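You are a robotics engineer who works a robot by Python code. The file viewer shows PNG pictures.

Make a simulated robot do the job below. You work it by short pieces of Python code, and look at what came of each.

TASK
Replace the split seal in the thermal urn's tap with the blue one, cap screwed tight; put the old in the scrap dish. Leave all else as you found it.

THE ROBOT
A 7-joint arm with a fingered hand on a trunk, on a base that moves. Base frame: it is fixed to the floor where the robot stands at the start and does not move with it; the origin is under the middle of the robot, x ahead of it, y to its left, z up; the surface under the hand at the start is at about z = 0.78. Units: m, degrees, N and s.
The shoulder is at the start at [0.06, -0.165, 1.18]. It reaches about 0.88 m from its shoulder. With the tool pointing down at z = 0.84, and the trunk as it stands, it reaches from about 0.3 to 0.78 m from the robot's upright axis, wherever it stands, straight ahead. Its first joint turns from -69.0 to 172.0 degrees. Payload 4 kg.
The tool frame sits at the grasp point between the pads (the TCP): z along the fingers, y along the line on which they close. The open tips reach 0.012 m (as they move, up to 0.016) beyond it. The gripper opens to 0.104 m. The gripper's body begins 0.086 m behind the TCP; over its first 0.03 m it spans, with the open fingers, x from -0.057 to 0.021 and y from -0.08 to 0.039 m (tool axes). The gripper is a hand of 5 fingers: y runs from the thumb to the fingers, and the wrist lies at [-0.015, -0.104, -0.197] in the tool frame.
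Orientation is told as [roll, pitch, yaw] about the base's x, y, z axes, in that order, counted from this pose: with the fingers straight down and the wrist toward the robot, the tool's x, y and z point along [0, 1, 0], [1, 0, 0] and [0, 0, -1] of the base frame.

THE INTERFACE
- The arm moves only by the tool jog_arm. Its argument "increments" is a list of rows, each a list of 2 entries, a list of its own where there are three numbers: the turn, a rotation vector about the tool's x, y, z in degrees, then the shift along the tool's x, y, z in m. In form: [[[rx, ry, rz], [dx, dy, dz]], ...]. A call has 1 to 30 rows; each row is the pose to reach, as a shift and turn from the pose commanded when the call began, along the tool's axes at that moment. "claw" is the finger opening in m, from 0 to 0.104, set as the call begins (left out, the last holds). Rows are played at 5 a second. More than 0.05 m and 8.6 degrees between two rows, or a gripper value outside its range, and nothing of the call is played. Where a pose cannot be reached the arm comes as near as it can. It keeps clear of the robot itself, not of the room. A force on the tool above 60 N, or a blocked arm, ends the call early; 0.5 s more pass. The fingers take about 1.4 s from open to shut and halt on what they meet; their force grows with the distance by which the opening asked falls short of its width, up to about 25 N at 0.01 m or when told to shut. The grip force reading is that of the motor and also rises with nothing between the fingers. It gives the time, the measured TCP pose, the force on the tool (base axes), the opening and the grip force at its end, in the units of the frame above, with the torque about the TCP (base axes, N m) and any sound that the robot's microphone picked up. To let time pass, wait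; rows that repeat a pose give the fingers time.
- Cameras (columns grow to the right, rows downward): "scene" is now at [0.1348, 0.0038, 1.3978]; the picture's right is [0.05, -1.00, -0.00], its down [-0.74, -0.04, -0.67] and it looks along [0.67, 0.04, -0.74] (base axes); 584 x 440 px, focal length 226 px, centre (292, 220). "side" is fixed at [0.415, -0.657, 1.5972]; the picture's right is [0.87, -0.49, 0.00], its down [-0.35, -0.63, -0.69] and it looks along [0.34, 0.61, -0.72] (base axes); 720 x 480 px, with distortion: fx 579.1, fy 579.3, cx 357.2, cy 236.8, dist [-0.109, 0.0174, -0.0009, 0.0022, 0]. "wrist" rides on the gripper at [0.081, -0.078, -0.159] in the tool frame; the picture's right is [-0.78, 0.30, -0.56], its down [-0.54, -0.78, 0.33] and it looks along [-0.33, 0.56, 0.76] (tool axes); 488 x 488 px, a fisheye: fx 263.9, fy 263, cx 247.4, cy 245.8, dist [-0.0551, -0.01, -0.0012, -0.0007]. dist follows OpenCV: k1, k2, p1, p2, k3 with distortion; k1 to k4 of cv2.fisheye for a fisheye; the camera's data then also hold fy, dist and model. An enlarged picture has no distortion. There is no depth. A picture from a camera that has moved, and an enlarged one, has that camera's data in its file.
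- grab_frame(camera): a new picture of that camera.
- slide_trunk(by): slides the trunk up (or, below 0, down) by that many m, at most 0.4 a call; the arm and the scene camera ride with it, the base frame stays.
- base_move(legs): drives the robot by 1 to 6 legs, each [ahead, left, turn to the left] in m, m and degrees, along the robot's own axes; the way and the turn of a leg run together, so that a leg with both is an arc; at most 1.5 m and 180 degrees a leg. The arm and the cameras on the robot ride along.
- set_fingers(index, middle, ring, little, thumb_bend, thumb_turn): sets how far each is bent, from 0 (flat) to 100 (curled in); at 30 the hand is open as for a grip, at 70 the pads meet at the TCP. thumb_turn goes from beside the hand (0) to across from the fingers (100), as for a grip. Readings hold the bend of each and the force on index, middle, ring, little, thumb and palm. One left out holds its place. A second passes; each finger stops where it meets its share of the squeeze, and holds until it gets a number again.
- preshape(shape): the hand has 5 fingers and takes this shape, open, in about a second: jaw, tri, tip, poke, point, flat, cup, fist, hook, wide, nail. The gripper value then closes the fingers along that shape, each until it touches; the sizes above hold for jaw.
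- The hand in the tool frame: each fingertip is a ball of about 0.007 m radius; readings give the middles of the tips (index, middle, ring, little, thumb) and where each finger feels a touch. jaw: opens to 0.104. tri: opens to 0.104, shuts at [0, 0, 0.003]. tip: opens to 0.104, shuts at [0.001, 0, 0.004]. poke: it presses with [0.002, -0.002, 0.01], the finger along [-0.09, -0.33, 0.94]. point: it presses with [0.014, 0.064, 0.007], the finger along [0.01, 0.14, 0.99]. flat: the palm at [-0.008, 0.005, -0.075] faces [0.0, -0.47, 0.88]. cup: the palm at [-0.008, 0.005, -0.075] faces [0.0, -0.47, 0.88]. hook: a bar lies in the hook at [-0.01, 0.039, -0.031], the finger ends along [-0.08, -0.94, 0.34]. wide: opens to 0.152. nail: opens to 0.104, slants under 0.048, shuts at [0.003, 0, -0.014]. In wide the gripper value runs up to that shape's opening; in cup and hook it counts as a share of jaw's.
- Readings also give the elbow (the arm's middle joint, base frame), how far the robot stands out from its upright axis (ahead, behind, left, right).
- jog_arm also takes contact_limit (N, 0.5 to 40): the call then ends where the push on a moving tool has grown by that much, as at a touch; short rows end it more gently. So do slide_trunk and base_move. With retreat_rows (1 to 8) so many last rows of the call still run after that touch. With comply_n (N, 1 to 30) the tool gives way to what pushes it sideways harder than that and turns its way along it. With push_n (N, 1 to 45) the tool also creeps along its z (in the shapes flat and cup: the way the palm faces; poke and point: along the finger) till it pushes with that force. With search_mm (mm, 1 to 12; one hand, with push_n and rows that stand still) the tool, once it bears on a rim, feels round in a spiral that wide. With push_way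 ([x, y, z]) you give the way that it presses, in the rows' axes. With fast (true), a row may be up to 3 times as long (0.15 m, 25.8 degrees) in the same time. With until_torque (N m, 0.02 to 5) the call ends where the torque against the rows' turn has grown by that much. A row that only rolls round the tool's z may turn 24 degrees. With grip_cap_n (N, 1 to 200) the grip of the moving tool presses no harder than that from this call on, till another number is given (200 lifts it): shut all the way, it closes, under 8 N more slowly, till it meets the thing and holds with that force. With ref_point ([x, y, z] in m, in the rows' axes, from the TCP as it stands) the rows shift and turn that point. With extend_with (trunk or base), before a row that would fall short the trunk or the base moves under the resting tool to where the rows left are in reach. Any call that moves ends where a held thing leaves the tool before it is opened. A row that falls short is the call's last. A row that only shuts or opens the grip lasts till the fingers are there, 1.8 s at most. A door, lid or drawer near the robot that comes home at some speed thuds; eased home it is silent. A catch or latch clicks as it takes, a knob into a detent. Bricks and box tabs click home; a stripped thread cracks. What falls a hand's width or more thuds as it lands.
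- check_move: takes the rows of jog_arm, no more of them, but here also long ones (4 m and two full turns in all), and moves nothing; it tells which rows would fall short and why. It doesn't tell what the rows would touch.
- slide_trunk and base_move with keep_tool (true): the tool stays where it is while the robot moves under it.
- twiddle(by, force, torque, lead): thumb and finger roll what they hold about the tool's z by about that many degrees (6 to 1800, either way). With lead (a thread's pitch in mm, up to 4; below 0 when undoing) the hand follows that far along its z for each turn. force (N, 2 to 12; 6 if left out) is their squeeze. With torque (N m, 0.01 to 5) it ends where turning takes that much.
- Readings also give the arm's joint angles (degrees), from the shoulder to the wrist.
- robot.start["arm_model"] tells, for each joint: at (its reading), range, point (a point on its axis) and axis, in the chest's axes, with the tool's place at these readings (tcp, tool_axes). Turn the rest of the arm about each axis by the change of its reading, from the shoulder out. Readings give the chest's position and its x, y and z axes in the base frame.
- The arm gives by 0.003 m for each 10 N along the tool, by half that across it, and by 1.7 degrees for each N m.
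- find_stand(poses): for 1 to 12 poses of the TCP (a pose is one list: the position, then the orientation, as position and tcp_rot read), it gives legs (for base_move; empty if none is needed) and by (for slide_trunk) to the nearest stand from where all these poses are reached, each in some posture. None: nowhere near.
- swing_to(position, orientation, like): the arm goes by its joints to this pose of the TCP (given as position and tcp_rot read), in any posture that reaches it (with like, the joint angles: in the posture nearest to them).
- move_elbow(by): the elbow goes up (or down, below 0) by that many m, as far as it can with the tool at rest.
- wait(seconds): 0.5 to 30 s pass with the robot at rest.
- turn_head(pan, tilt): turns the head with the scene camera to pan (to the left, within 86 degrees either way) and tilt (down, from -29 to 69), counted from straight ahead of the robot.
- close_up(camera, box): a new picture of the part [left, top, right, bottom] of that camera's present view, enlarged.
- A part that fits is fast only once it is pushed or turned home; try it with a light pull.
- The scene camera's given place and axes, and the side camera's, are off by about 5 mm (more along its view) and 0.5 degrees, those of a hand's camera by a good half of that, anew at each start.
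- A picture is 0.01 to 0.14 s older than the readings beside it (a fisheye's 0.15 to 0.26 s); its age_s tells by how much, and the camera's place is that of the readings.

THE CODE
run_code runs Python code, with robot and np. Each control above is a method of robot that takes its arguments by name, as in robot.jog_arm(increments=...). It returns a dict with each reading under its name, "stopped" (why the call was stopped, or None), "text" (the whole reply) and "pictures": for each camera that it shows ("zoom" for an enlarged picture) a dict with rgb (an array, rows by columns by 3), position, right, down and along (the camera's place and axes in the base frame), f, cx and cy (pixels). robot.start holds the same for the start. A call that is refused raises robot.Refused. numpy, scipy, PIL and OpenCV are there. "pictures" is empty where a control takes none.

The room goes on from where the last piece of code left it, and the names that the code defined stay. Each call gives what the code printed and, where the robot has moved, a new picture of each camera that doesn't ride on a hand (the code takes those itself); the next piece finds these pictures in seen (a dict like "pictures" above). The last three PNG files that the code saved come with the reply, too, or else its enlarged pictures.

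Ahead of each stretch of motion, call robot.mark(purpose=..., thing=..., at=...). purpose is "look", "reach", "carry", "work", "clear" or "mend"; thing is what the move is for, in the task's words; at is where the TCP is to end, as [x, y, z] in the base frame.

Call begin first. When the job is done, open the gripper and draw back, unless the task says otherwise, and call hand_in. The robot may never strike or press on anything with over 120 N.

Request:
begin()

```text
The code runs in /workdir/runs/start0.
t: 0.0
position: [0.3442, 0.1702, 1.021]
tcp_rot: [0.1, 0.2, 0.0]
ft_force: [-0.2, 0.4, 0.8]
torque: [0.01, 0.01, 0.0]
opening: 0.1036
finger_force: 0.1
shape: jaw
bend: [30.0, 30.0, 30.0, 30.0, 30.0, 97.0]
finger forces: [0.0, 0.0, 0.0, 0.0, 0.2, 0.0]
fingertips: [[0.0063, 0.0581, 0.003], [-0.0104, 0.059, 0.0042], [-0.0277, 0.0584, -0.0003], [-0.0425, 0.0578, -0.0188], [0.0003, -0.0599, 0.0023]]
joint angles: [100.8, -3.5, -89.1, 119.6, 67.9, -104.7, 120.0]
elbow: [0.3925, -0.1239, 1.242]
trunk travel left (down, up): [-0.675, 0.235]
robot x, y, heading: [-0.0019, -0.0013, 0.1]
stands out: [0.469, 0.24, 0.24, 0.24]
chest position: [0.0012, -0.0006, 1.1809]
chest axes: [[1.0, 0.0, -0.0023], [0.0, 1.0, 0.0004], [0.0023, -0.0004, 1.0]]
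head pan, tilt: [3.0, 47.5]
at 0 s; pictures: scene, side
```

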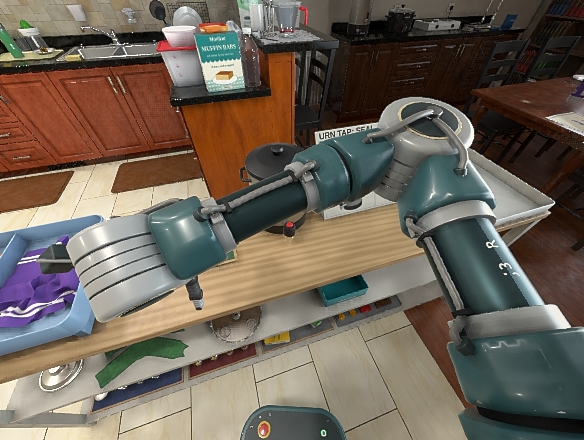

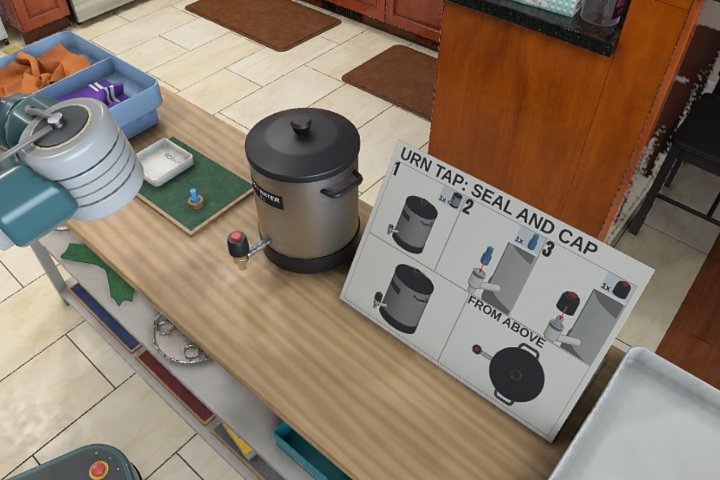

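```python
from PIL import Image
import json
def sv(p,name):
    Image.fromarray(np.asarray(p['rgb']).astype(np.uint8)).save(name)
def cu(cam,box,name):
    r=robot.close_up(camera=cam,box=box)
    p=r['pictures']['zoom']; sv(p,name); return p
print({k:(v if k not in('pictures','text') else None) for k,v in robot.start.items()})
z1=cu('side',[335,130,665,450],'card.png')
z2=cu('side',[205,205,305,285],'tap.png')
z3=cu('side',[125,125,265,240],'mat.png')
print({k:v for k,v in z2.items() if k!='rgb'}, z2['rgb'].shape)
print({k:v for k,v in robot.start['pictures']['side'].items() if k!='rgb'})
```

```text
{'stopped': None, 'text': None, 't': 0.0, 'position': [0.3442, 0.1702, 1.021], 'tcp_rot': [0.1, 0.2, 0.0], 'ft_force': [-0.2, 0.4, 0.8], 'torque': [0.01, 0.01, 0.0], 'opening': 0.1036, 'finger_force': 0.1, 'shape': 'jaw', 'bend': [30.0, 30.0, 30.0, 30.0, 30.0, 97.0], 'finger forces': [0.0, 0.0, 0.0, 0.0, 0.2, 0.0], 'fingertips': [[0.0063, 0.0581, 0.003], [-0.0104, 0.059, 0.0042], [-0.0277, 0.0584, -0.0003], [-0.0425, 0.0578, -0.0188], [0.0003, -0.0599, 0.0023]], 'joint angles': [100.8, -3.5, -89.1, 119.6, 67.9, -104.7, 120.0], 'elbow': [0.3925, -0.1239, 1.242], 'trunk travel left (down, up)': [-0.675, 0.235], 'robot x, y, heading': [-0.0019, -0.0013, 0.1], 'stands out': [0.469, 0.24, 0.24, 0.24], 'chest position': [0.0012, -0.0006, 1.1809], 'chest axes': [[1.0, 0.0, -0.0023], [0.0, 1.0, 0.0004], [0.0023, -0.0004, 1.0]], 'head pan, tilt': [3.0, 47.5], 'pictures': None, 'arm_model': {'at': [100.76, -3.54, -89.08, 119.63, 67.87, -104.73, 120.04], 'range': [[-66.0, 170.0], [-23.0, 147.0], [-147.0, 147.0], [2.0, 144.0], [-164.0, 164.0], [-115.0, 115.0], [-172.0, 172.0]], 'point': [[0.0573, -0.0946, 0.0001], [0.0573, -0.1646, 0.0001], [0.1572, -0.1583, 0.0193], [0.3892, -0.1236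, 0.0643], [0.3504, -0.027, 0.0584], [0.2329, 0.1552, 0.0388], [0.2662, 0.1552, -0.005]], 'axis': [[0.0, -1.0, 0.0004], [0.1889, -0.0004, -0.982], [0.9801, 0.0618, 0.1885], [-0.1879, -0.0157, 0.9821], [-0.5398, 0.837, -0.0899], [0.6893, 0.5008, 0.5236], [0.6046, 0.0006, -0.7965]], 'slides': [False, False, False, False, False, False, False], 'tcp': [0.338, 0.1703, -0.158], 'tool_axes': [[-0.0005, 1.0, 0.0004], [1.0, 0.0005, 0.0035], [0.0035, 0.0004, -1.0]]}}
{'position': array([ 0.415 , -0.657 ,  1.5972]), 'right': array([ 0.8716, -0.4903,  0.    ]), 'down': array([-0.3529, -0.6273, -0.6943]), 'along': array([ 0.3404,  0.6051, -0.7197]), 'f': 3456.2, 'cx': 975.0, 'cy': 191.3, 'age_s': 0.068} (482, 720, 3)
{'position': array([ 0.415 , -0.657 ,  1.5972]), 'right': array([ 0.8716, -0.4903,  0.    ]), 'down': array([-0.3529, -0.6273, -0.6943]), 'along': array([ 0.3404,  0.6051, -0.7197]), 'f': 579.1, 'cx': 357.2, 'cy': 236.8, 'fy': 579.3, 'dist': array([-0.109 ,  0.0174, -0.0009,  0.0022,  0.    ]), 'model': 'radial', 'age_s': 0.068}
at 0 s; pictures: card.png, tap.png, mat.png
```

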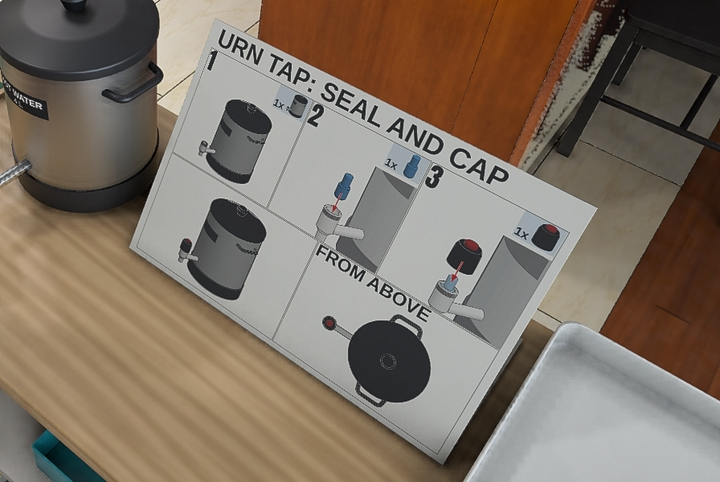

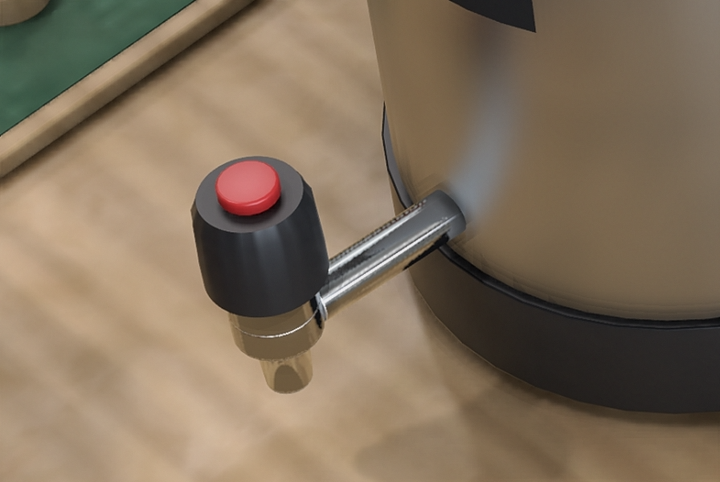

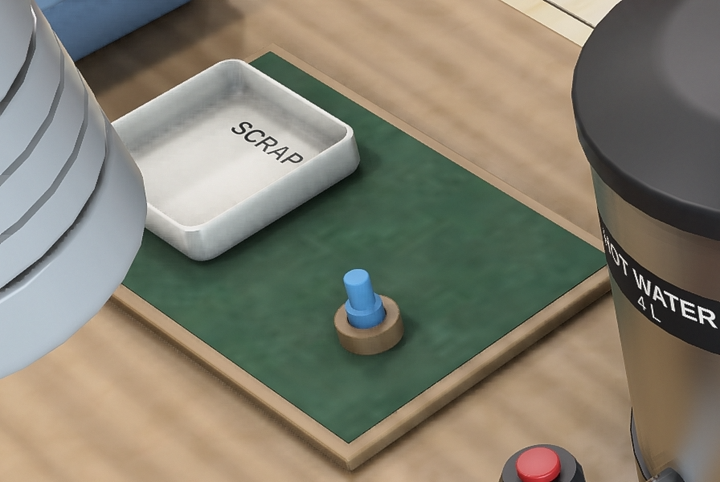

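```python
z4=cu('side',[455,215,625,355],'card2.png')
z5=cu('scene',[260,195,320,255],'tap_s.png')
w=robot.grab_frame(camera='wrist')['pictures']['wrist']; sv(w,'w.png')
print({k:v for k,v in w.items() if k!='rgb'})
print({k:v for k,v in z5.items() if k!='rgb'})
```

```text
{'position': array([0.2658, 0.2504, 1.1806]), 'right': array([ 0.2949, -0.7768,  0.5564]), 'down': array([-0.7777, -0.5335, -0.3324]), 'along': array([ 0.5551, -0.3347, -0.7614]), 'f': 263.9, 'cx': 247.4, 'cy': 245.8, 'fy': 263.0, 'dist': array([-0.0551, -0.01  , -0.0012, -0.0007]), 'model': 'fisheye', 'age_s': 0.177}
{'position': array([0.1348, 0.0038, 1.3978]), 'right': array([ 5.190e-02, -9.987e-01, -5.000e-04]), 'down': array([-0.7376, -0.038 , -0.6742]), 'along': array([ 0.6732,  0.0354, -0.7386]), 'f': 1661.2, 'cx': 306.7, 'cy': 183.3, 'age_s': 0.021}
at 0 s; pictures: card2.png, tap_s.png, w.png
```

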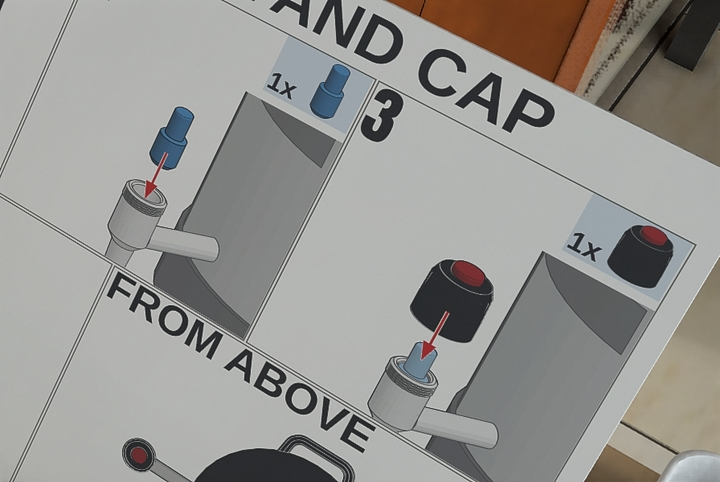

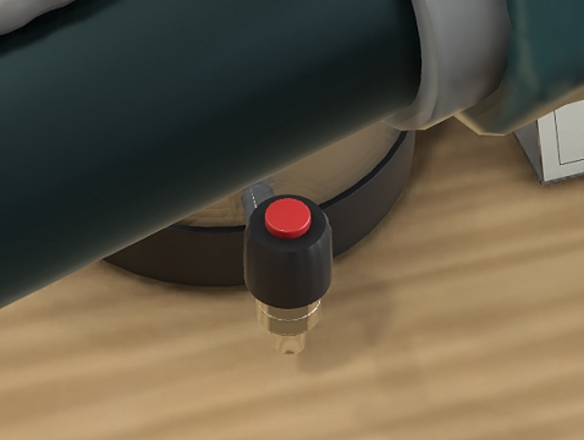

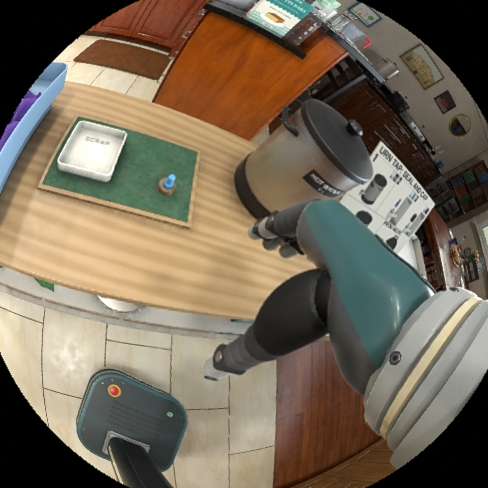

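```python
import cv2
from scipy.spatial.transform import Rotation as Rot
def ray(p,u,v):
    m=p.get('model')
    if m is None or 'dist' not in p:
        x=(u-p['cx'])/p['f']; y=(v-p['cy'])/p.get('fy',p['f'])
    else:
        K=np.array([[p['f'],0,p['cx']],[0,p['fy'],p['cy']],[0,0,1.]])
        pt=np.array([[[u,v]]],float)
        if m=='fisheye': x,y=cv2.fisheye.undistortPoints(pt,K,np.array(p['dist'],float))[0,0]
        else: x,y=cv2.undistortPoints(pt,K,np.array(p['dist'],float))[0,0]
    d=np.array(p['along'])+x*np.array(p['right'])+y*np.array(p['down'])
    return np.array(p['position'],float),d/np.linalg.norm(d)
def proj(p,X):
    d=np.array(X,float)-p['position']; c=np.array([d@p['right'],d@p['down'],d@p['along']])
    m=p.get('model')
    if m is None: return np.array([p['cx']+p['f']*c[0]/c[2],p['cy']+p.get('fy',p['f'])*c[1]/c[2]])
    K=np.array([[p['f'],0,p['cx']],[0,p['fy'],p['cy']],[0,0,1.]])
    if m=='fisheye': return cv2.fisheye.projectPoints(c.reshape(1,1,3),np.zeros(3),np.zeros(3),K,np.array(p['dist'],float))[0].ravel()
    return cv2.projectPoints(c.reshape(1,1,3),np.zeros(3),np.zeros(3),K,np.array(p['dist'],float))[0].ravel()
def tri(*obs):
    A=np.zeros((3,3));b=np.zeros(3);rs=[ray(*o) for o in obs]
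    for o,d in rs:
        M=np.eye(3)-np.outer(d,d);A+=M;b+=M@o
    X=np.linalg.solve(A,b)
    return X,[float(np.linalg.norm(np.cross(X-o,d))) for o,d in rs]
def onz(p,u,v,z):
    o,d=ray(p,u,v); return o+d*(z-o[2])/d[2]
np.set_printoptions(precision=4,suppress=True)
print('btn',tri((z2,247,185),(z5,288,215)))
print('spout',tri((z2,287,380),(z5,290,347)))
wz1=cu('wrist',[140,155,200,215],'wz1.png')
wz2=cu('wrist',[30,100,215,235],'wz2.png')
z6=cu('side',[175,180,215,215],'seal.png')
for q in (wz1,wz2,z6): print({k:v for k,v in q.items() if k!='rgb'},q['rgb'].shape)
```

```text
btn (array([0.5691, 0.0334, 0.8999]), [0.0016771507819091462, 0.0016771507819091154])
spout (array([0.568 , 0.0336, 0.8154]), [0.0008015546663403786, 0.0008015546663404143])
{'position': array([0.2658, 0.2504, 1.1806]), 'right': array([ 0.2949, -0.7768,  0.5564]), 'down': array([-0.7777, -0.5335, -0.3324]), 'along': array([ 0.5551, -0.3347, -0.7614]), 'f': 1758.4, 'cx': 809.4, 'cy': 692.0, 'age_s': 0.177} (488, 488, 3)
{'position': array([0.2658, 0.2504, 1.1806]), 'right': array([ 0.2949, -0.7768,  0.5564]), 'down': array([-0.7777, -0.5335, -0.3324]), 'along': array([ 0.5551, -0.3347, -0.7614]), 'f': 340.8, 'cx': 529.9, 'cy': 429.3, 'age_s': 0.177} (488, 488, 3)
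{'position': array([ 0.415 , -0.657 ,  1.5972]), 'right': array([ 0.8716, -0.4903,  0.    ]), 'down': array([-0.3529, -0.6273, -0.6943]), 'along': array([ 0.3404,  0.6051, -0.7197]), 'f': 7852.6, 'cx': 2584.5, 'cy': 779.8, 'age_s': 0.068} (482, 720, 3)
at 0 s; pictures: wz1.png, wz2.png, seal.png
```

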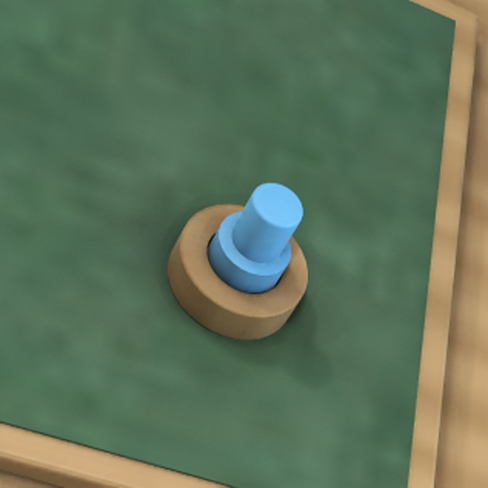

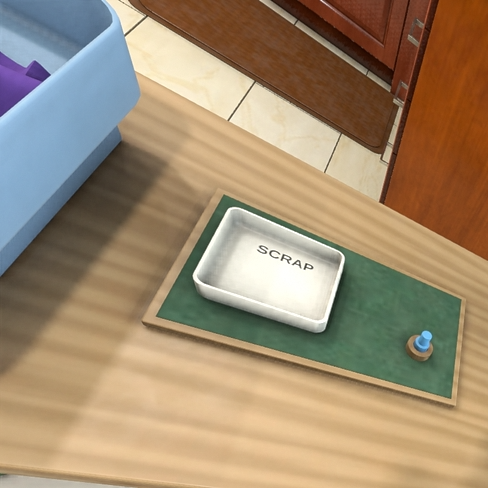

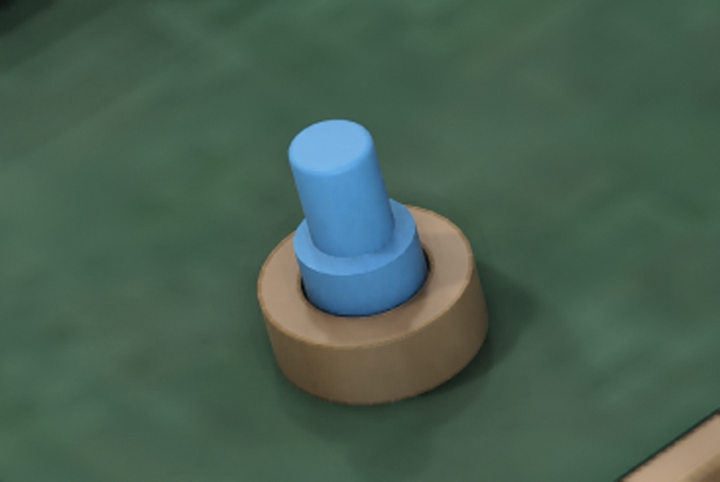

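```python
S,e=tri((wz1,277,206),(z6,331,146)); print('seal top',S,e)
print('shoulder',tri((wz1,254,245),(z6,355,236)))
print('ring top',tri((wz1,243,261),(z6,365,276)))
print('mat corner near',tri((wz2,456,404),(z3,351,461)))
print('green corner near',tri((wz2,451,398),(z3,349,443)))
print('green far',tri((wz2,461,299),(z3,607,264)))
print('green far left',tri((wz2,224,195),(z3,272,52)))
print('dish c1',tri((wz2,323,321),(z3,195,229)))
print('dish c2',tri((wz2,343,253),(z3,351,128)))
print('dish c3',tri((wz2,231,209),(z3,233,61)))
d=(S-z6['position'])@z6['along']; print('stem d',85*d/z6['f'],'body',125*d/z6['f'],'ring',216*d/z6['f'])
B=np.array([0.5691,0.0334,0.8999]); d=(B-z2['position'])@z2['along']
print('btn d',63*d/z2['f'],'cap top',108*d/z2['f'],'cap max',128*d/z2['f'],'body',92*d/z2['f'])
d=(B-z5['position'])@z5['along']
print('btn d',46*d/z5['f'],'cap top',76*d/z5['f'],'cap max',88*d/z5['f'],'body',63*d/z5['f'])
z7=cu('side',[220,222,260,274],'tap2.png')
z8=cu('side',[230,95,390,290],'urn.png')
z9=cu('scene',[274,216,306,246],'tap_s2.png')
for q in (z7,z8,z9): print({k:v for k,v in q.items() if k!='rgb'},q['rgb'].shape)
```

```text
seal top [0.5538 0.2704 0.8251] [0.0007343887428786914, 0.000734388742878754]
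shoulder (array([0.5537, 0.2703, 0.8073]), [0.0007886685480557387, 0.0007886685480556239])
ring top (array([0.5537, 0.2706, 0.7991]), [0.0009039672284189603, 0.0009039672284190283])
mat corner near (array([0.5175, 0.1916, 0.7852]), [0.001341805291125148, 0.001341805291125152])
green corner near (array([0.52  , 0.2016, 0.7871]), [0.001168245510609042, 0.0011682455106088163])
green far (array([0.6781, 0.263 , 0.7886]), [0.00285642767514568, 0.0028564276751456156])
green far left (array([0.58  , 0.5281, 0.7866]), [0.0006976651740820457, 0.0006976651740820495])
dish c1 (array([0.4966, 0.3638, 0.8109]), [0.001054224836495772, 0.0010542248364958373])
dish c2 (array([0.5909, 0.4004, 0.8143]), [0.0005669083004230409, 0.0005669083004230682])
dish c3 (array([0.5541, 0.4999, 0.807 ]), [0.0002047137929522661, 0.0002047137929522936])
stem d 0.012601139457278653 body 0.018531087437174493 ring 0.03202171909143752
btn d 0.017718881971529425 cap top 0.030375226236907586 cap max 0.036000268132631214 body 0.025875192720328684
btn d 0.018308275246809533 cap top 0.03024845475559836 cap max 0.035024526559113894 body 0.025074376968456536
{'position': array([ 0.415 , -0.657 ,  1.5972]), 'right': array([ 0.8716, -0.4903,  0.    ]), 'down': array([-0.3529, -0.6273, -0.6943]), 'along': array([ 0.3404,  0.6051, -0.7197]), 'f': 5330.9, 'cx': 1446.1, 'cy': 137.1, 'age_s': 0.068} (482, 720, 3)
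{'position': array([ 0.415 , -0.657 ,  1.5972]), 'right': array([ 0.8716, -0.4903,  0.    ]), 'down': array([-0.3529, -0.6273, -0.6943]), 'along': array([ 0.3404,  0.6051, -0.7197]), 'f': 1417.0, 'cx': 477.4, 'cy': 350.9, 'age_s': 0.068} (482, 720, 3)
{'position': array([0.1348, 0.0038, 1.3978]), 'right': array([ 0.0519, -0.9987, -0.0005]), 'down': array([-0.7376, -0.038 , -0.6742]), 'along': array([ 0.6732,  0.0354, -0.7386]), 'f': 3322.4, 'cx': 321.3, 'cy': 58.7, 'age_s': 0.021} (440, 584, 3)
at 0 s; pictures: tap2.png, urn.png, tap_s2.png
```

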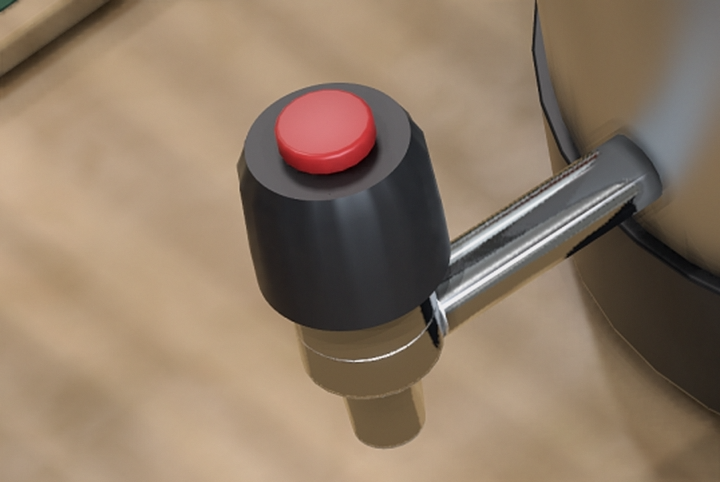

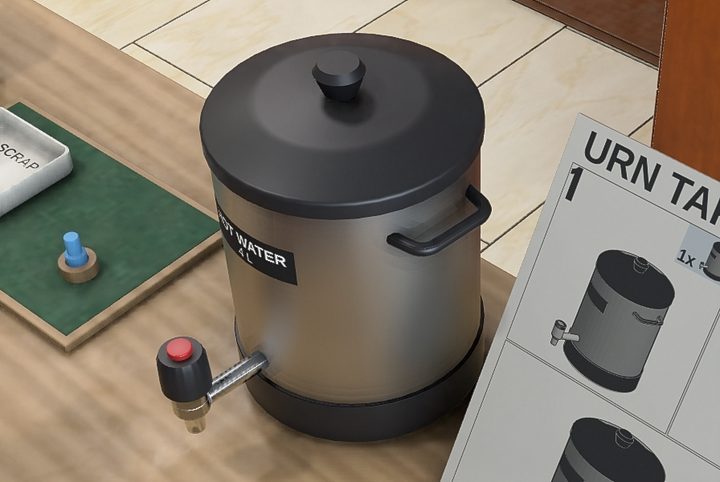

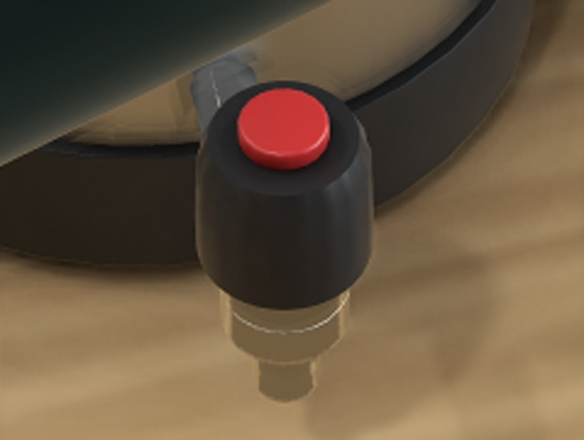

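```python
from PIL import ImageDraw
s0=robot.start['pictures']['scene']; sd0=robot.start['pictures']['side']
za=cu('scene',[235,130,315,200],'urn_s.png')
zb=cu('wrist',[230,85,390,245],'urn_w.png')
def overlay(p,circs,name,pts=()):
    im=Image.fromarray(np.asarray(p['rgb']).astype(np.uint8)).copy(); dr=ImageDraw.Draw(im)
    for c,r in circs:
        P=[tuple(proj(p,np.array(c)+r*np.array([np.cos(a),np.sin(a),0]))) for a in np.linspace(0,2*np.pi,49)]
        for q in P: dr.ellipse([q[0]-.8,q[1]-.8,q[0]+.8,q[1]+.8],fill=(255,255,0))
    for X in pts:
        q=proj(p,X); dr.line([q[0]-5,q[1],q[0]+5,q[1]],fill=(0,255,0)); dr.line([q[0],q[1]-5,q[0],q[1]+5],fill=(0,255,0))
    if name: im.save(name)
    return im
C=np.array([0.5685,0.0335])
cc=[((*C,0.8999),0.009),((*C,0.896),0.015),((*C,0.862),0.0175),((*C,0.838),0.0128)]
a=overlay(z7,cc,None);b=overlay(z9,cc,None)
im=Image.new('RGB',(1304,482));im.paste(a,(0,0));im.paste(b,(720,0));im.save('ov.png')
```

```text
at 0 s; pictures: urn_s.png, urn_w.png, ov.png
```

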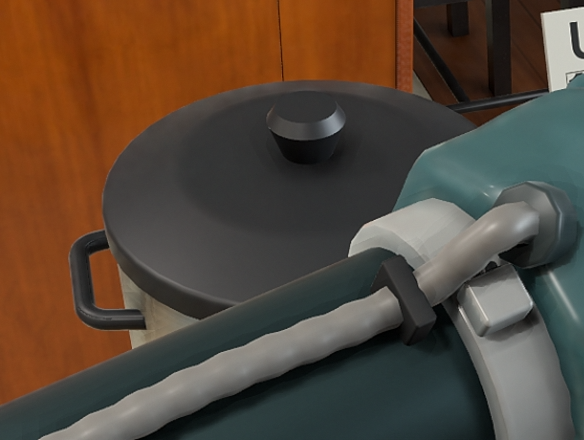

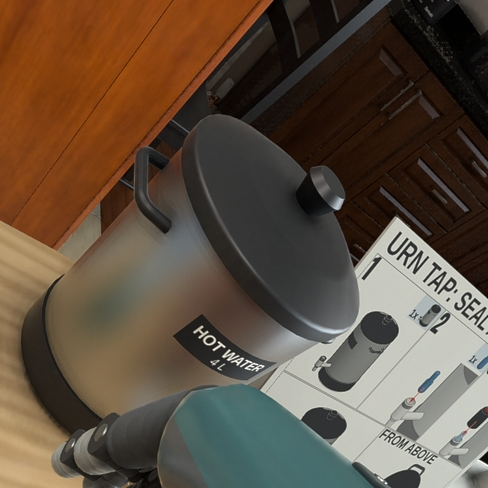

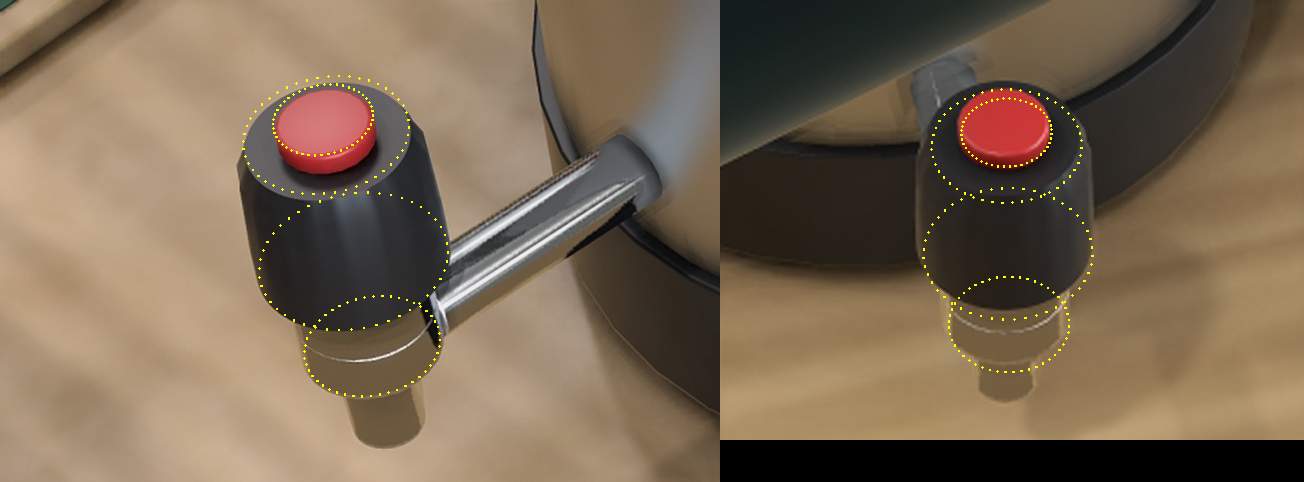

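```python
K_,e=tri((za,306,107),(z8,338,62),(zb,328,187)); print('knob',K_,e)
print('pipe at wall',tri((z7,637,170),(z9,225,88)))
U=K_[:2]
cc=[((*U,1.005),0.088),((*U,0.78),0.088),((*U,0.81),0.086),((*U,0.99),0.088)]
a=overlay(z8,cc,None);b=overlay(za,cc,None)
im=Image.new('RGB',(1304,482));im.paste(a,(0,0));im.paste(b,(720,0));im.save('ov.png')
AM=robot.start['arm_model']
def fk(q,full=False):
    R=np.eye(3);t=np.zeros(3);pts=[]
    for i in range(7):
        ax=np.array(AM['axis'][i]);ax=ax/np.linalg.norm(ax);p=np.array(AM['point'][i])
        pts.append(R@p+t)
        Ri=Rot.from_rotvec(ax*np.radians(q[i]-AM['at'][i])).as_matrix()
        t=R@(p-Ri@p)+t; R=R@Ri
    T=R@np.array(AM['tcp'])+t; A=R@np.array(AM['tool_axes']).T
    return (T,A,pts) if full else (T,A)
R0=np.array([[0,1,0],[1,0,0],[0,0,-1.]]).T
def RfromRPY(r): return Rot.from_euler('xyz',r,degrees=True).as_matrix()@R0
def RPY(R): return Rot.from_matrix(R@R0.T).as_euler('xyz',degrees=True)
print(fk(AM['at'],True))
print(RfromRPY(robot.start['tcp_rot']))
```

```text
knob [0.7217 0.0755 1.0562] [0.00408891328162101, 0.001081005851295396, 0.003026654334387209]
pipe at wall (array([0.6315, 0.051 , 0.84  ]), [0.0013785930069696623, 0.0013785930069695896])
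(array([ 0.338 ,  0.1703, -0.158 ]), array([[-0.0005,  1.    ,  0.0035],
       [ 1.    ,  0.0005,  0.0004],
       [ 0.0004,  0.0035, -1.    ]]), [array([ 0.0573, -0.0946,  0.0001]), array([ 0.0573, -0.1646,  0.0001]), array([ 0.1572, -0.1583,  0.0193]), array([ 0.3892, -0.1236,  0.0643]), array([ 0.3504, -0.027 ,  0.0584]), array([0.2329, 0.1552, 0.0388]), array([ 0.2662,  0.1552, -0.005 ])])
[[ 0.      1.     -0.0035]
 [ 1.      0.      0.0017]
 [ 0.0017 -0.0035 -1.    ]]
at 0 s; pictures: ov.png
```

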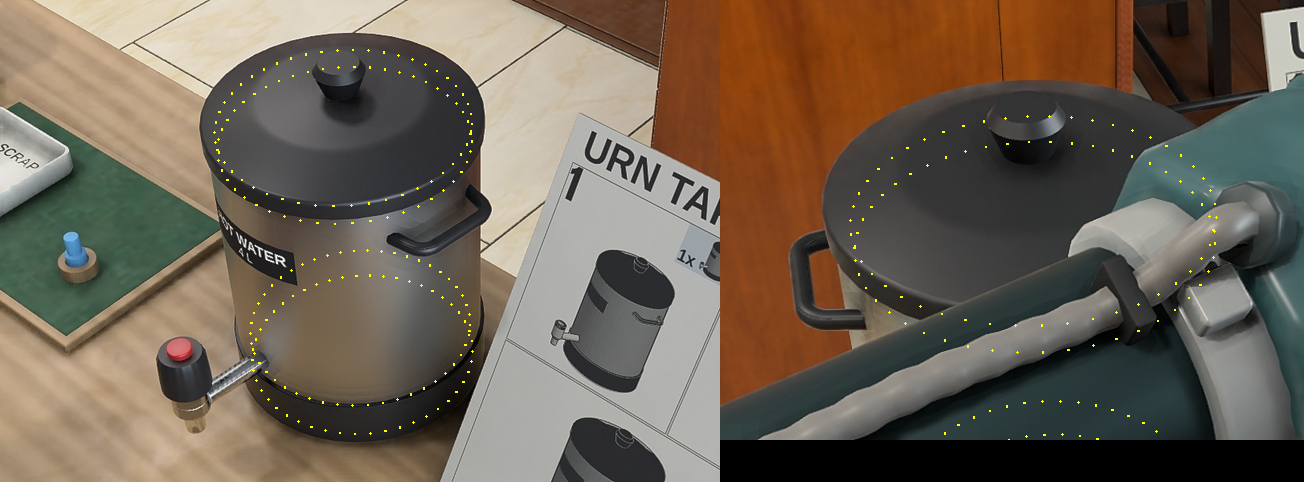

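```python
from scipy.spatial.transform import Slerp
last=robot.start
def meas(r=None):
    r=r or last
    return np.array(r['position'],float),RfromRPY(r['tcp_rot'])
def Ry(yaw): return RfromRPY([0,0,yaw])
def rows_from(poses,base):
    p0,Rb=base; out=[]
    for p,R in poses:
        rv=Rot.from_matrix(Rb.T@R).as_rotvec(degrees=True); d=Rb.T@(np.array(p)-p0)
        out.append([[float(x) for x in rv],[float(x) for x in d]])
    return out
def chk(poses):
    r=robot.check_move(increments=rows_from(poses,meas())); print(r['text'][:900]); return r
chk([((*C,0.94),Ry(-75)),((*C,0.88),Ry(-75)),((*C,0.88),Ry(-100)),((*C,0.88),Ry(-40)),((*C,0.88),Ry(0)),((*C,0.88),Ry(40))])
chk([((*C,0.94),Ry(-50)),((0.554,0.27,0.9),Ry(-40)),((0.554,0.27,0.815),Ry(-40)),((0.525,0.43,0.88),Ry(0)),((0.525,0.43,0.82),Ry(0))])
chk([((*C,0.94),Ry(-50)),((0.554,0.27,0.9),Ry(0)),((0.554,0.27,0.815),Ry(0)),((0.525,0.43,0.88),Ry(30)),((0.525,0.43,0.82),Ry(30))])
h1=cu('scene',[30,170,270,330],'hand1.png')
```

```text
every row is in reach
fingertips at the last pose, as now bent (base frame): [[0.607, 0.075, 0.878], [0.619, 0.063, 0.877], [0.63, 0.05, 0.881], [0.638, 0.037, 0.9], [0.521, -0.005, 0.879]]
would fall short: row 2, 3, 4, 5 (row 2: joint 2 at its end (1 is at the shoulder); short by 0.038 m and 2.0 degrees; no clear posture reaches the last pose from here; it does with the base 0.141 m ahead and 0.141 to the left; with extend_with the robot looks for a place from which the rows are in reach)
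fingertips at the last pose, as now bent (base frame): [[0.581, 0.436, 0.817], [0.582, 0.419, 0.816], [0.582, 0.402, 0.82], [0.58, 0.387, 0.839], [0.464, 0.43, 0.818]]
would fall short: row 4, 5 (row 4: joint 2 at its end (1 is at the shoulder); short by 0.116 m and 20.0 degrees; no clear posture reaches the last pose from here; it does with the base 0.071 m ahead and 0.071 to the left; with extend_with the robot looks for a place from which the rows are in reach)
fingertips at the last pose, as now bent (base frame): [[0.57, 0.464, 0.817], [0.58, 0.45, 0.816], [0.588, 0.435, 0.82], [0.594, 0.421, 0.84], [0.472, 0.4, 0.818]]
at 0 s; pictures: scene, side, hand1.png
```

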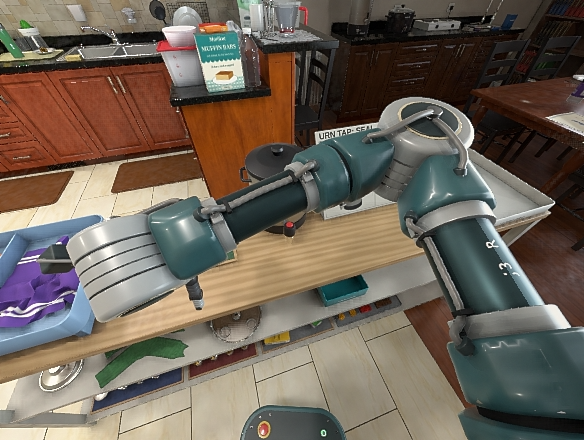

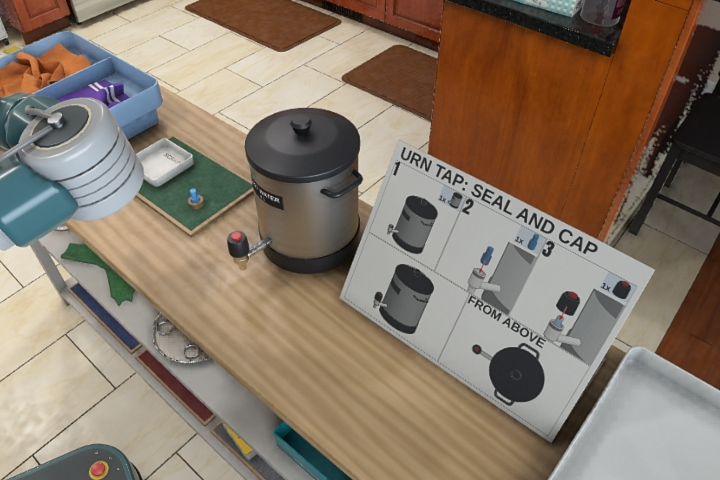

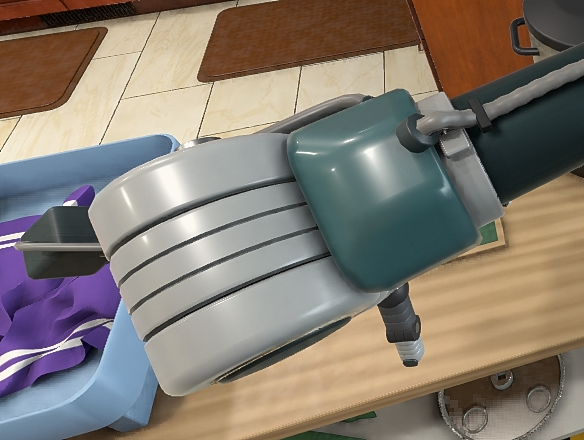

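```python
for uv in [(100,347),(200,316),(300,286),(400,256)]: print(onz(s0,*uv,0.78))
for uv in [(70,225),(200,341),(345,473)]: print(onz(sd0,*uv,0.78))
from scipy.optimize import least_squares
lo=np.array([r[0] for r in AM['range']]);hi=np.array([r[1] for r in AM['range']])
def ik(p,R,base=(0,0,0),dz=0,q0=None):
    Rb=Rot.from_euler('z',base[2],degrees=True).as_matrix()
    pc=Rb.T@(np.array(p)-np.array([base[0]+0.003,base[1],1.18+dz])); Rc=Rb.T@R
    q0=np.array(AM['at'] if q0 is None else q0,float)
    def f(q):
        T,A=fk(q)
        return np.r_[(T-pc)*100,Rot.from_matrix(A@Rc.T).as_rotvec()*30,0.05*((q-(lo+hi)/2)/((hi-lo)/2))**4,0.0003*(q-q0)]
    s=least_squares(f,np.clip(q0,lo+1,hi-1),bounds=(lo,hi))
    T,A,pts=fk(s.x,True)
    el=Rb@pts[3]+np.array([base[0],base[1],1.18+dz])
    return s.x,np.linalg.norm(s.fun[:6]),el
D=np.array([0.526,0.43])
tests=[('tap-85',(*C,0.88),-85),('tap-50',(*C,0.88),-50),('tap0',(*C,0.88),0),('seal-20',(0.554,0.27,0.815),-20),('seal0',(0.554,0.27,0.815),0),('dish0',(*D,0.82),0),('dish20',(*D,0.82),20)]
for base in [(0,0.15,0),(0,0.22,0),(-0.02,0.28,0),(0,0.15,15)]:
    print(base);q=None
    for n,p,y in tests:
        q,e,el=ik(p,Ry(y),base,0,q); print('  ',n,np.round(q),round(e,3),np.round(el,2))
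print(robot.find_stand(poses=[[*map(float,p),0,0,y] for n,p,y in tests])['text'])
```

```text
[0.2541 0.4802 0.78  ]
[0.3396 0.2601 0.78  ]
[ 0.4388 -0.0034  0.78  ]
[ 0.5589 -0.3225  0.78  ]
[0.3012 0.3499 0.78  ]
[ 0.4498 -0.0528  0.78  ]
[ 0.5565 -0.3694  0.78  ]
(0, 0.15, 0)
   tap-85 [  95.   20. -116.   84.   79.  -98.  149.] 0.0 [ 0.38 -0.11  1.2 ]
   tap-50 [  92.   30. -111.   99.   57.  -90.  125.] 0.0 [ 0.36 -0.17  1.19]
   tap0 [ 82.  47. -98. 109.  44. -65.  75.] 0.0 [ 0.3  -0.25  1.14]
   seal-20 [ 73.   3. -99.  82.  39. -88. 106.] 0.0 [ 0.38 -0.01  1.08]
   seal0 [ 71.  10. -96.  88.  34. -77.  88.] 0.0 [ 0.38 -0.05  1.07]
   dish0 [ 67. -17. -91.  63.  31. -80.  86.] 0.0 [0.35 0.1  1.05]
   dish20 [ 66. -11. -90.  69.  32. -70.  68.] 0.0 [0.36 0.07 1.05]
(0, 0.22, 0)
   tap-85 [  94.   30. -114.   88.   73.  -98.  144.] 0.0 [ 0.36 -0.1   1.2 ]
   tap-50 [  90.   41. -108.  103.   52.  -89.  117.] 0.0 [ 0.32 -0.16  1.17]
   tap0 [ 79.  57. -95. 109.  46. -59.  65.] 0.0 [ 0.26 -0.22  1.14]
   seal-20 [ 73.  15. -98.  92.  36. -87. 105.] 0.0 [ 0.38 -0.01  1.08]
   seal0 [ 70.  21. -94.  97.  33. -76.  86.] 0.0 [ 0.36 -0.05  1.07]
   dish0 [ 68.  -4. -93.  79.  32. -82.  89.] 0.0 [0.37 0.1  1.05]
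   dish20 [ 67.   1. -91.  83.  33. -71.  70.] 0.0 [0.37 0.07 1.05]
(-0.02, 0.28, 0)
   tap-85 [  92.   37. -111.   85.   67.  -97.  135.] 0.0 [ 0.32 -0.07  1.18]
   tap-50 [  86.   48. -103.   99.   49.  -85.  108.] 0.0 [ 0.28 -0.12  1.16]
   tap0 [ 77.  62. -91. 102.  52. -54.  54.] 0.0 [ 0.21 -0.17  1.14]
   seal-20 [ 71.  24. -94.  95.  34. -84.  98.] 0.0 [ 0.34 -0.    1.07]
   seal0 [ 68.  30. -90.  98.  33. -71.  79.] 0.0 [ 0.32 -0.03  1.07]
   dish0 [ 68.   5. -92.  86.  32. -81.  86.] 0.0 [0.35 0.1  1.05]
   dish20 [ 67.  11. -89.  88.  34. -68.  66.] 0.0 [0.35 0.07 1.05]
(0, 0.15, 15)
   tap-85 [  96.   41. -117.   96.   76. -101.  154.] 0.0 [ 0.41 -0.13  1.2 ]
   tap-50 [  91.   52. -110.  109.   54.  -94.  128.] 0.0 [ 0.38 -0.18  1.18]
   tap0 [ 79.  68. -96. 117.  42. -65.  78.] 0.0 [ 0.31 -0.26  1.15]
   seal-20 [  75.   22. -100.   93.   41.  -90.  114.] 0.0 [ 0.43 -0.02  1.09]
   seal0 [ 72.  28. -96.  99.  34. -80.  96.] 0.0 [ 0.42 -0.06  1.08]
   dish0 [ 72.   2. -94.  76.  36. -84.  97.] 0.0 [0.41 0.1  1.07]
   dish20 [ 70.   8. -92.  81.  34. -73.  78.] 0.0 [0.41 0.06 1.06]
legs: [[0.075, 0.15, 0.0]]
by: 0.0
at 0 s; pictures: scene, side
```

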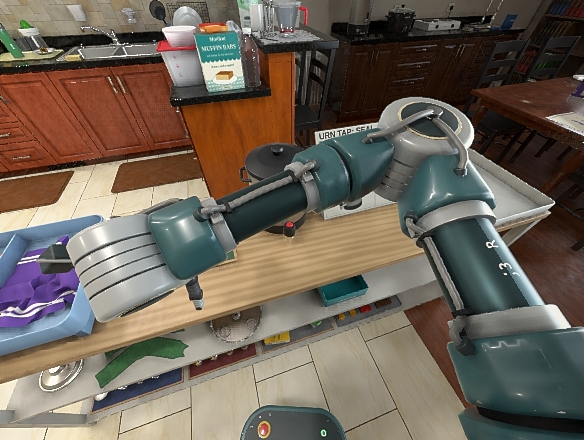

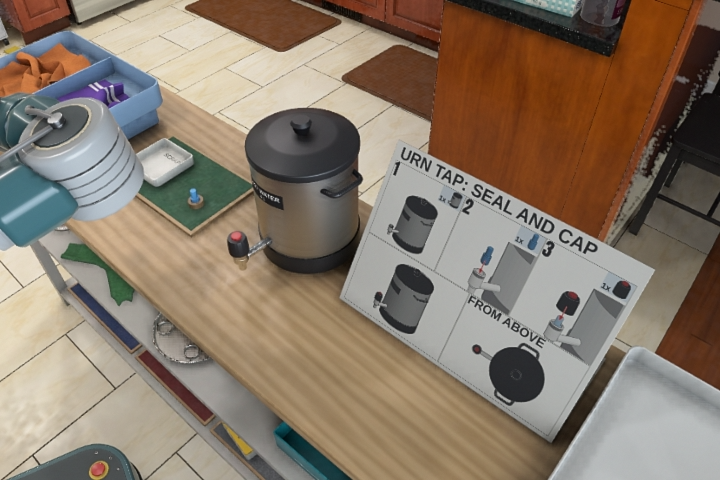

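```python
cmd=None
def show(r,extra=()):
    keys=['t','position','tcp_rot','ft_force','torque','opening','finger_force','finger forces','stopped']+list(extra)
    print({k:r.get(k) for k in keys})
def path(way,base,step=0.035,ang=7.0,ease=True,n=None):
    # smooth path through way points [(p,R),...]; corners are rounded
    P=[np.array(base[0],float)]+[np.array(w[0],float) for w in way]; Rs=[base[1]]+[w[1] for w in way]
    L=[0]
    for i in range(1,len(P)):
        a=np.degrees(Rot.from_matrix(Rs[i-1].T@Rs[i]).magnitude())
        L.append(L[-1]+max(np.linalg.norm(P[i]-P[i-1])/step,a/ang,1e-3))
    L=np.array(L); sl=Slerp(L,Rot.from_matrix(np.array(Rs))); P=np.array(P)
    if n is None: n=int(np.ceil(L[-1]*(1.2 if ease else 1)-1e-6))+(1 if ease and L[-1]>1.5 else 0)
    n=max(n,1)
    u=np.arange(1,n+1)/n
    if ease and n>2:
        a=1/6.; vm=1/(1-a)
        u=np.where(u<a,vm*u*u/(2*a),np.where(u>1-a,1-vm*(1-u)**2/(2*a),vm*(u-a/2)))
    s=np.clip(u*L[-1],0,L[-1])
    return [(np.array([np.interp(x,L,P[:,k]) for k in range(3)]),sl(x).as_matrix()) for x in s]
def play(poses,base,**kw):
    global last,cmd
    r=robot.jog_arm(increments=rows_from(poses,base),**kw); last=r
    cmd=(np.array(poses[-1][0],float),poses[-1][1]) if not r['stopped'] else meas(r)
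    return r
def go(way,step=0.035,ang=7.0,ease=True,n=None,hold=0,base=None,**kw):
    base=base or cmd or meas()
    ps=path(way,base,step,ang,ease,n); ps+= [ps[-1]]*hold
    r=play(ps,base,**kw); show(r); return r
robot.mark(purpose='reach',thing='cap of the tap',at=[0.5685,0.0335,0.94])
last=robot.base_move(legs=[[-0.01,0.19,0]]); show(last,['robot x, y, heading'])
last=robot.preshape(shape='tri'); print(last['text'])
cmd=meas()
r=go([((0.50,0.10,0.975),Ry(-42)),((*C,0.94),Ry(-55))],step=0.04,claw=0.058)
print(r['text'])
w1=robot.grab_frame(camera='wrist')['pictures']['wrist']; sv(w1,'w.png')
```

```text
{'t': 2.1, 'position': [0.3331, 0.3597, 1.0204], 'tcp_rot': [0.1, 0.2, 0.1], 'ft_force': [-1.0, -0.1, -0.4], 'torque': [-0.04, 0.0, -0.01], 'opening': 0.1036, 'finger_force': 0.1, 'finger forces': [0.0, 0.0, 0.0, 0.1, 0.0, 0.0], 'stopped': None, 'robot x, y, heading': [-0.0086, 0.1874, -0.0]}
t: 3.0
position: [0.333, 0.3597, 1.0205]
tcp_rot: [0.1, 0.2, 0.0]
ft_force: [0.0, 0.3, 0.0]
torque: [0.01, 0.02, -0.01]
opening: 0.102
finger_force: 0.1
shape: tri
bend: [31.0, 30.0, 93.0, 92.0, 30.0, 97.0]
finger forces: [0.0, 0.0, 0.1, 0.0, 0.1, 0.0]
fingertips: [[0.0079, 0.0576, 0.0029], [-0.0092, 0.0583, 0.0041], [-0.0249, -0.0075, -0.0516], [-0.0373, -0.0105, -0.056], [0.0003, -0.0599, 0.0023]]
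joint angles: [100.7, -3.5, -89.1, 119.6, 67.9, -104.7, 120.0]
elbow: [0.3805, 0.0686, 1.2453]
trunk travel left (down, up): [-0.675, 0.235]
robot x, y, heading: [-0.0087, 0.1878, -0.0]
stands out: [0.469, 0.24, 0.24, 0.24]
chest position: [-0.0082, 0.1895, 1.1808]
chest axes: [[1.0, 0.0005, -0.0023], [-0.0005, 1.0, 0.0004], [0.0023, -0.0004, 1.0]]
head pan, tilt: [3.0, 47.5]
{'t': 6.8, 'position': [0.5681, 0.0335, 0.9407], 'tcp_rot': [-0.1, 0.0, -54.8], 'ft_force': [-0.2, -0.6, 1.0], 'torque': [0.02, -0.03, 0.0], 'opening': 0.0579, 'finger_force': 0.1, 'finger forces': [0.0, 0.0, 0.0, 0.1, 0.1, 0.0], 'stopped': None}
t: 6.8
position: [0.5681, 0.0335, 0.9407]
tcp_rot: [-0.1, 0.0, -54.8]
ft_force: [-0.2, -0.6, 1.0]
torque: [0.02, -0.03, 0.0]
opening: 0.0579
finger_force: 0.1
shape: tri
bend: [48.0, 48.0, 95.0, 96.0, 48.0, 100.0]
finger forces: [0.0, 0.0, 0.0, 0.1, 0.1, 0.0]
fingertips: [[0.009, 0.0361, 0.0035], [-0.0085, 0.0363, 0.0044], [-0.0251, -0.0074, -0.0548], [-0.0364, -0.0094, -0.0622], [0.0001, -0.0368, 0.0024]]
joint angles: [99.7, 34.9, -109.8, 100.4, 63.2, -93.8, 121.7]
elbow: [0.336, -0.1523, 1.2223]
joints allow a turn about the tool's z of: [70.0, -260.0]
trunk travel left (down, up): [-0.675, 0.235]
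robot x, y, heading: [-0.0087, 0.1877, -0.0]
stands out: [0.626, 0.24, 0.24, 0.421]
chest position: [-0.0066, 0.1879, 1.1809]
chest axes: [[1.0, 0.0005, -0.0029], [-0.0005, 1.0, 0.0022], [0.0029, -0.0022, 1.0]]
head pan, tilt: [3.0, 47.5]
at 7 s; pictures: scene, side, w.png
```

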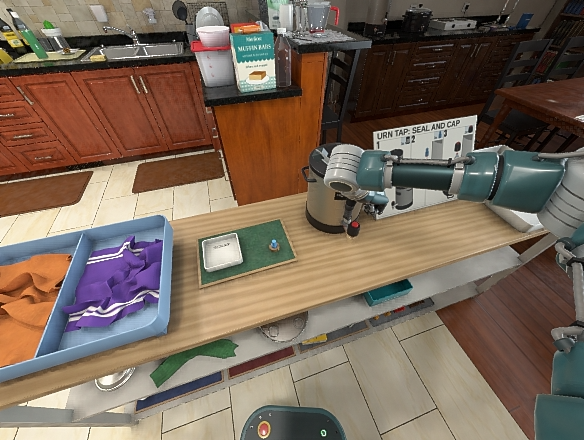

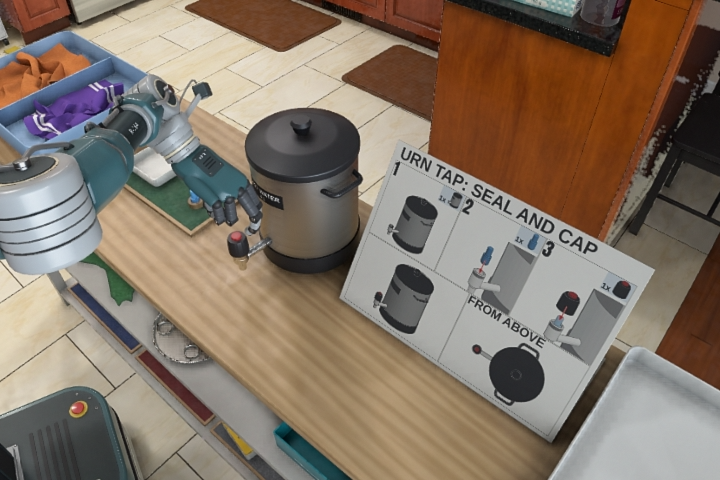

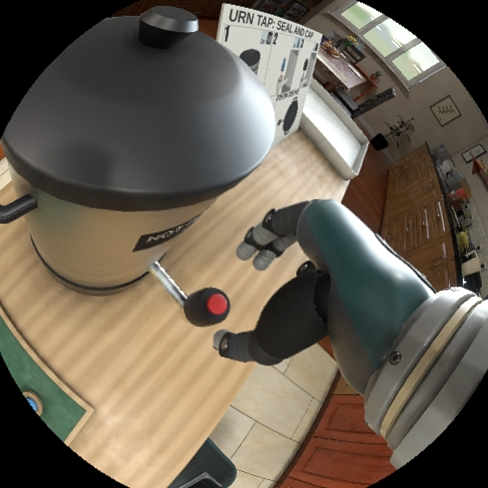

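```python
def tips(r=None):
    r=r or last; p,R=meas(r); return [p+R@np.array(t) for t in r['fingertips']]
def ball(dr,p,X,rad,col=(0,255,0)):
    q=proj(p,X); rr=rad*p['f']/((X-p['position'])@p['along']); dr.ellipse([q[0]-rr,q[1]-rr,q[0]+rr,q[1]+rr],outline=col)
def view(cam,box,circs=(),balls=True,pts=()):
    p=robot.close_up(camera=cam,box=box)['pictures']['zoom']
    im=overlay(p,circs,None,pts); dr=ImageDraw.Draw(im)
    if balls:
        for i,X in enumerate(tips()):
            if i in (0,1,4): ball(dr,p,X,0.007)
    return p,im
cc=[((*C,0.8999),0.009),((*C,0.862),0.0175)]
a1,im=view('wrist',[175,225,305,365],cc); im.save('a.png')
a2,im=view('side',[185,175,290,275],cc); im.save('b.png')
a3,im=view('scene',[330,190,385,245],cc); im.save('c.png')
r1=last
```

```text
at 7 s; pictures: a.png, b.png, c.png
```

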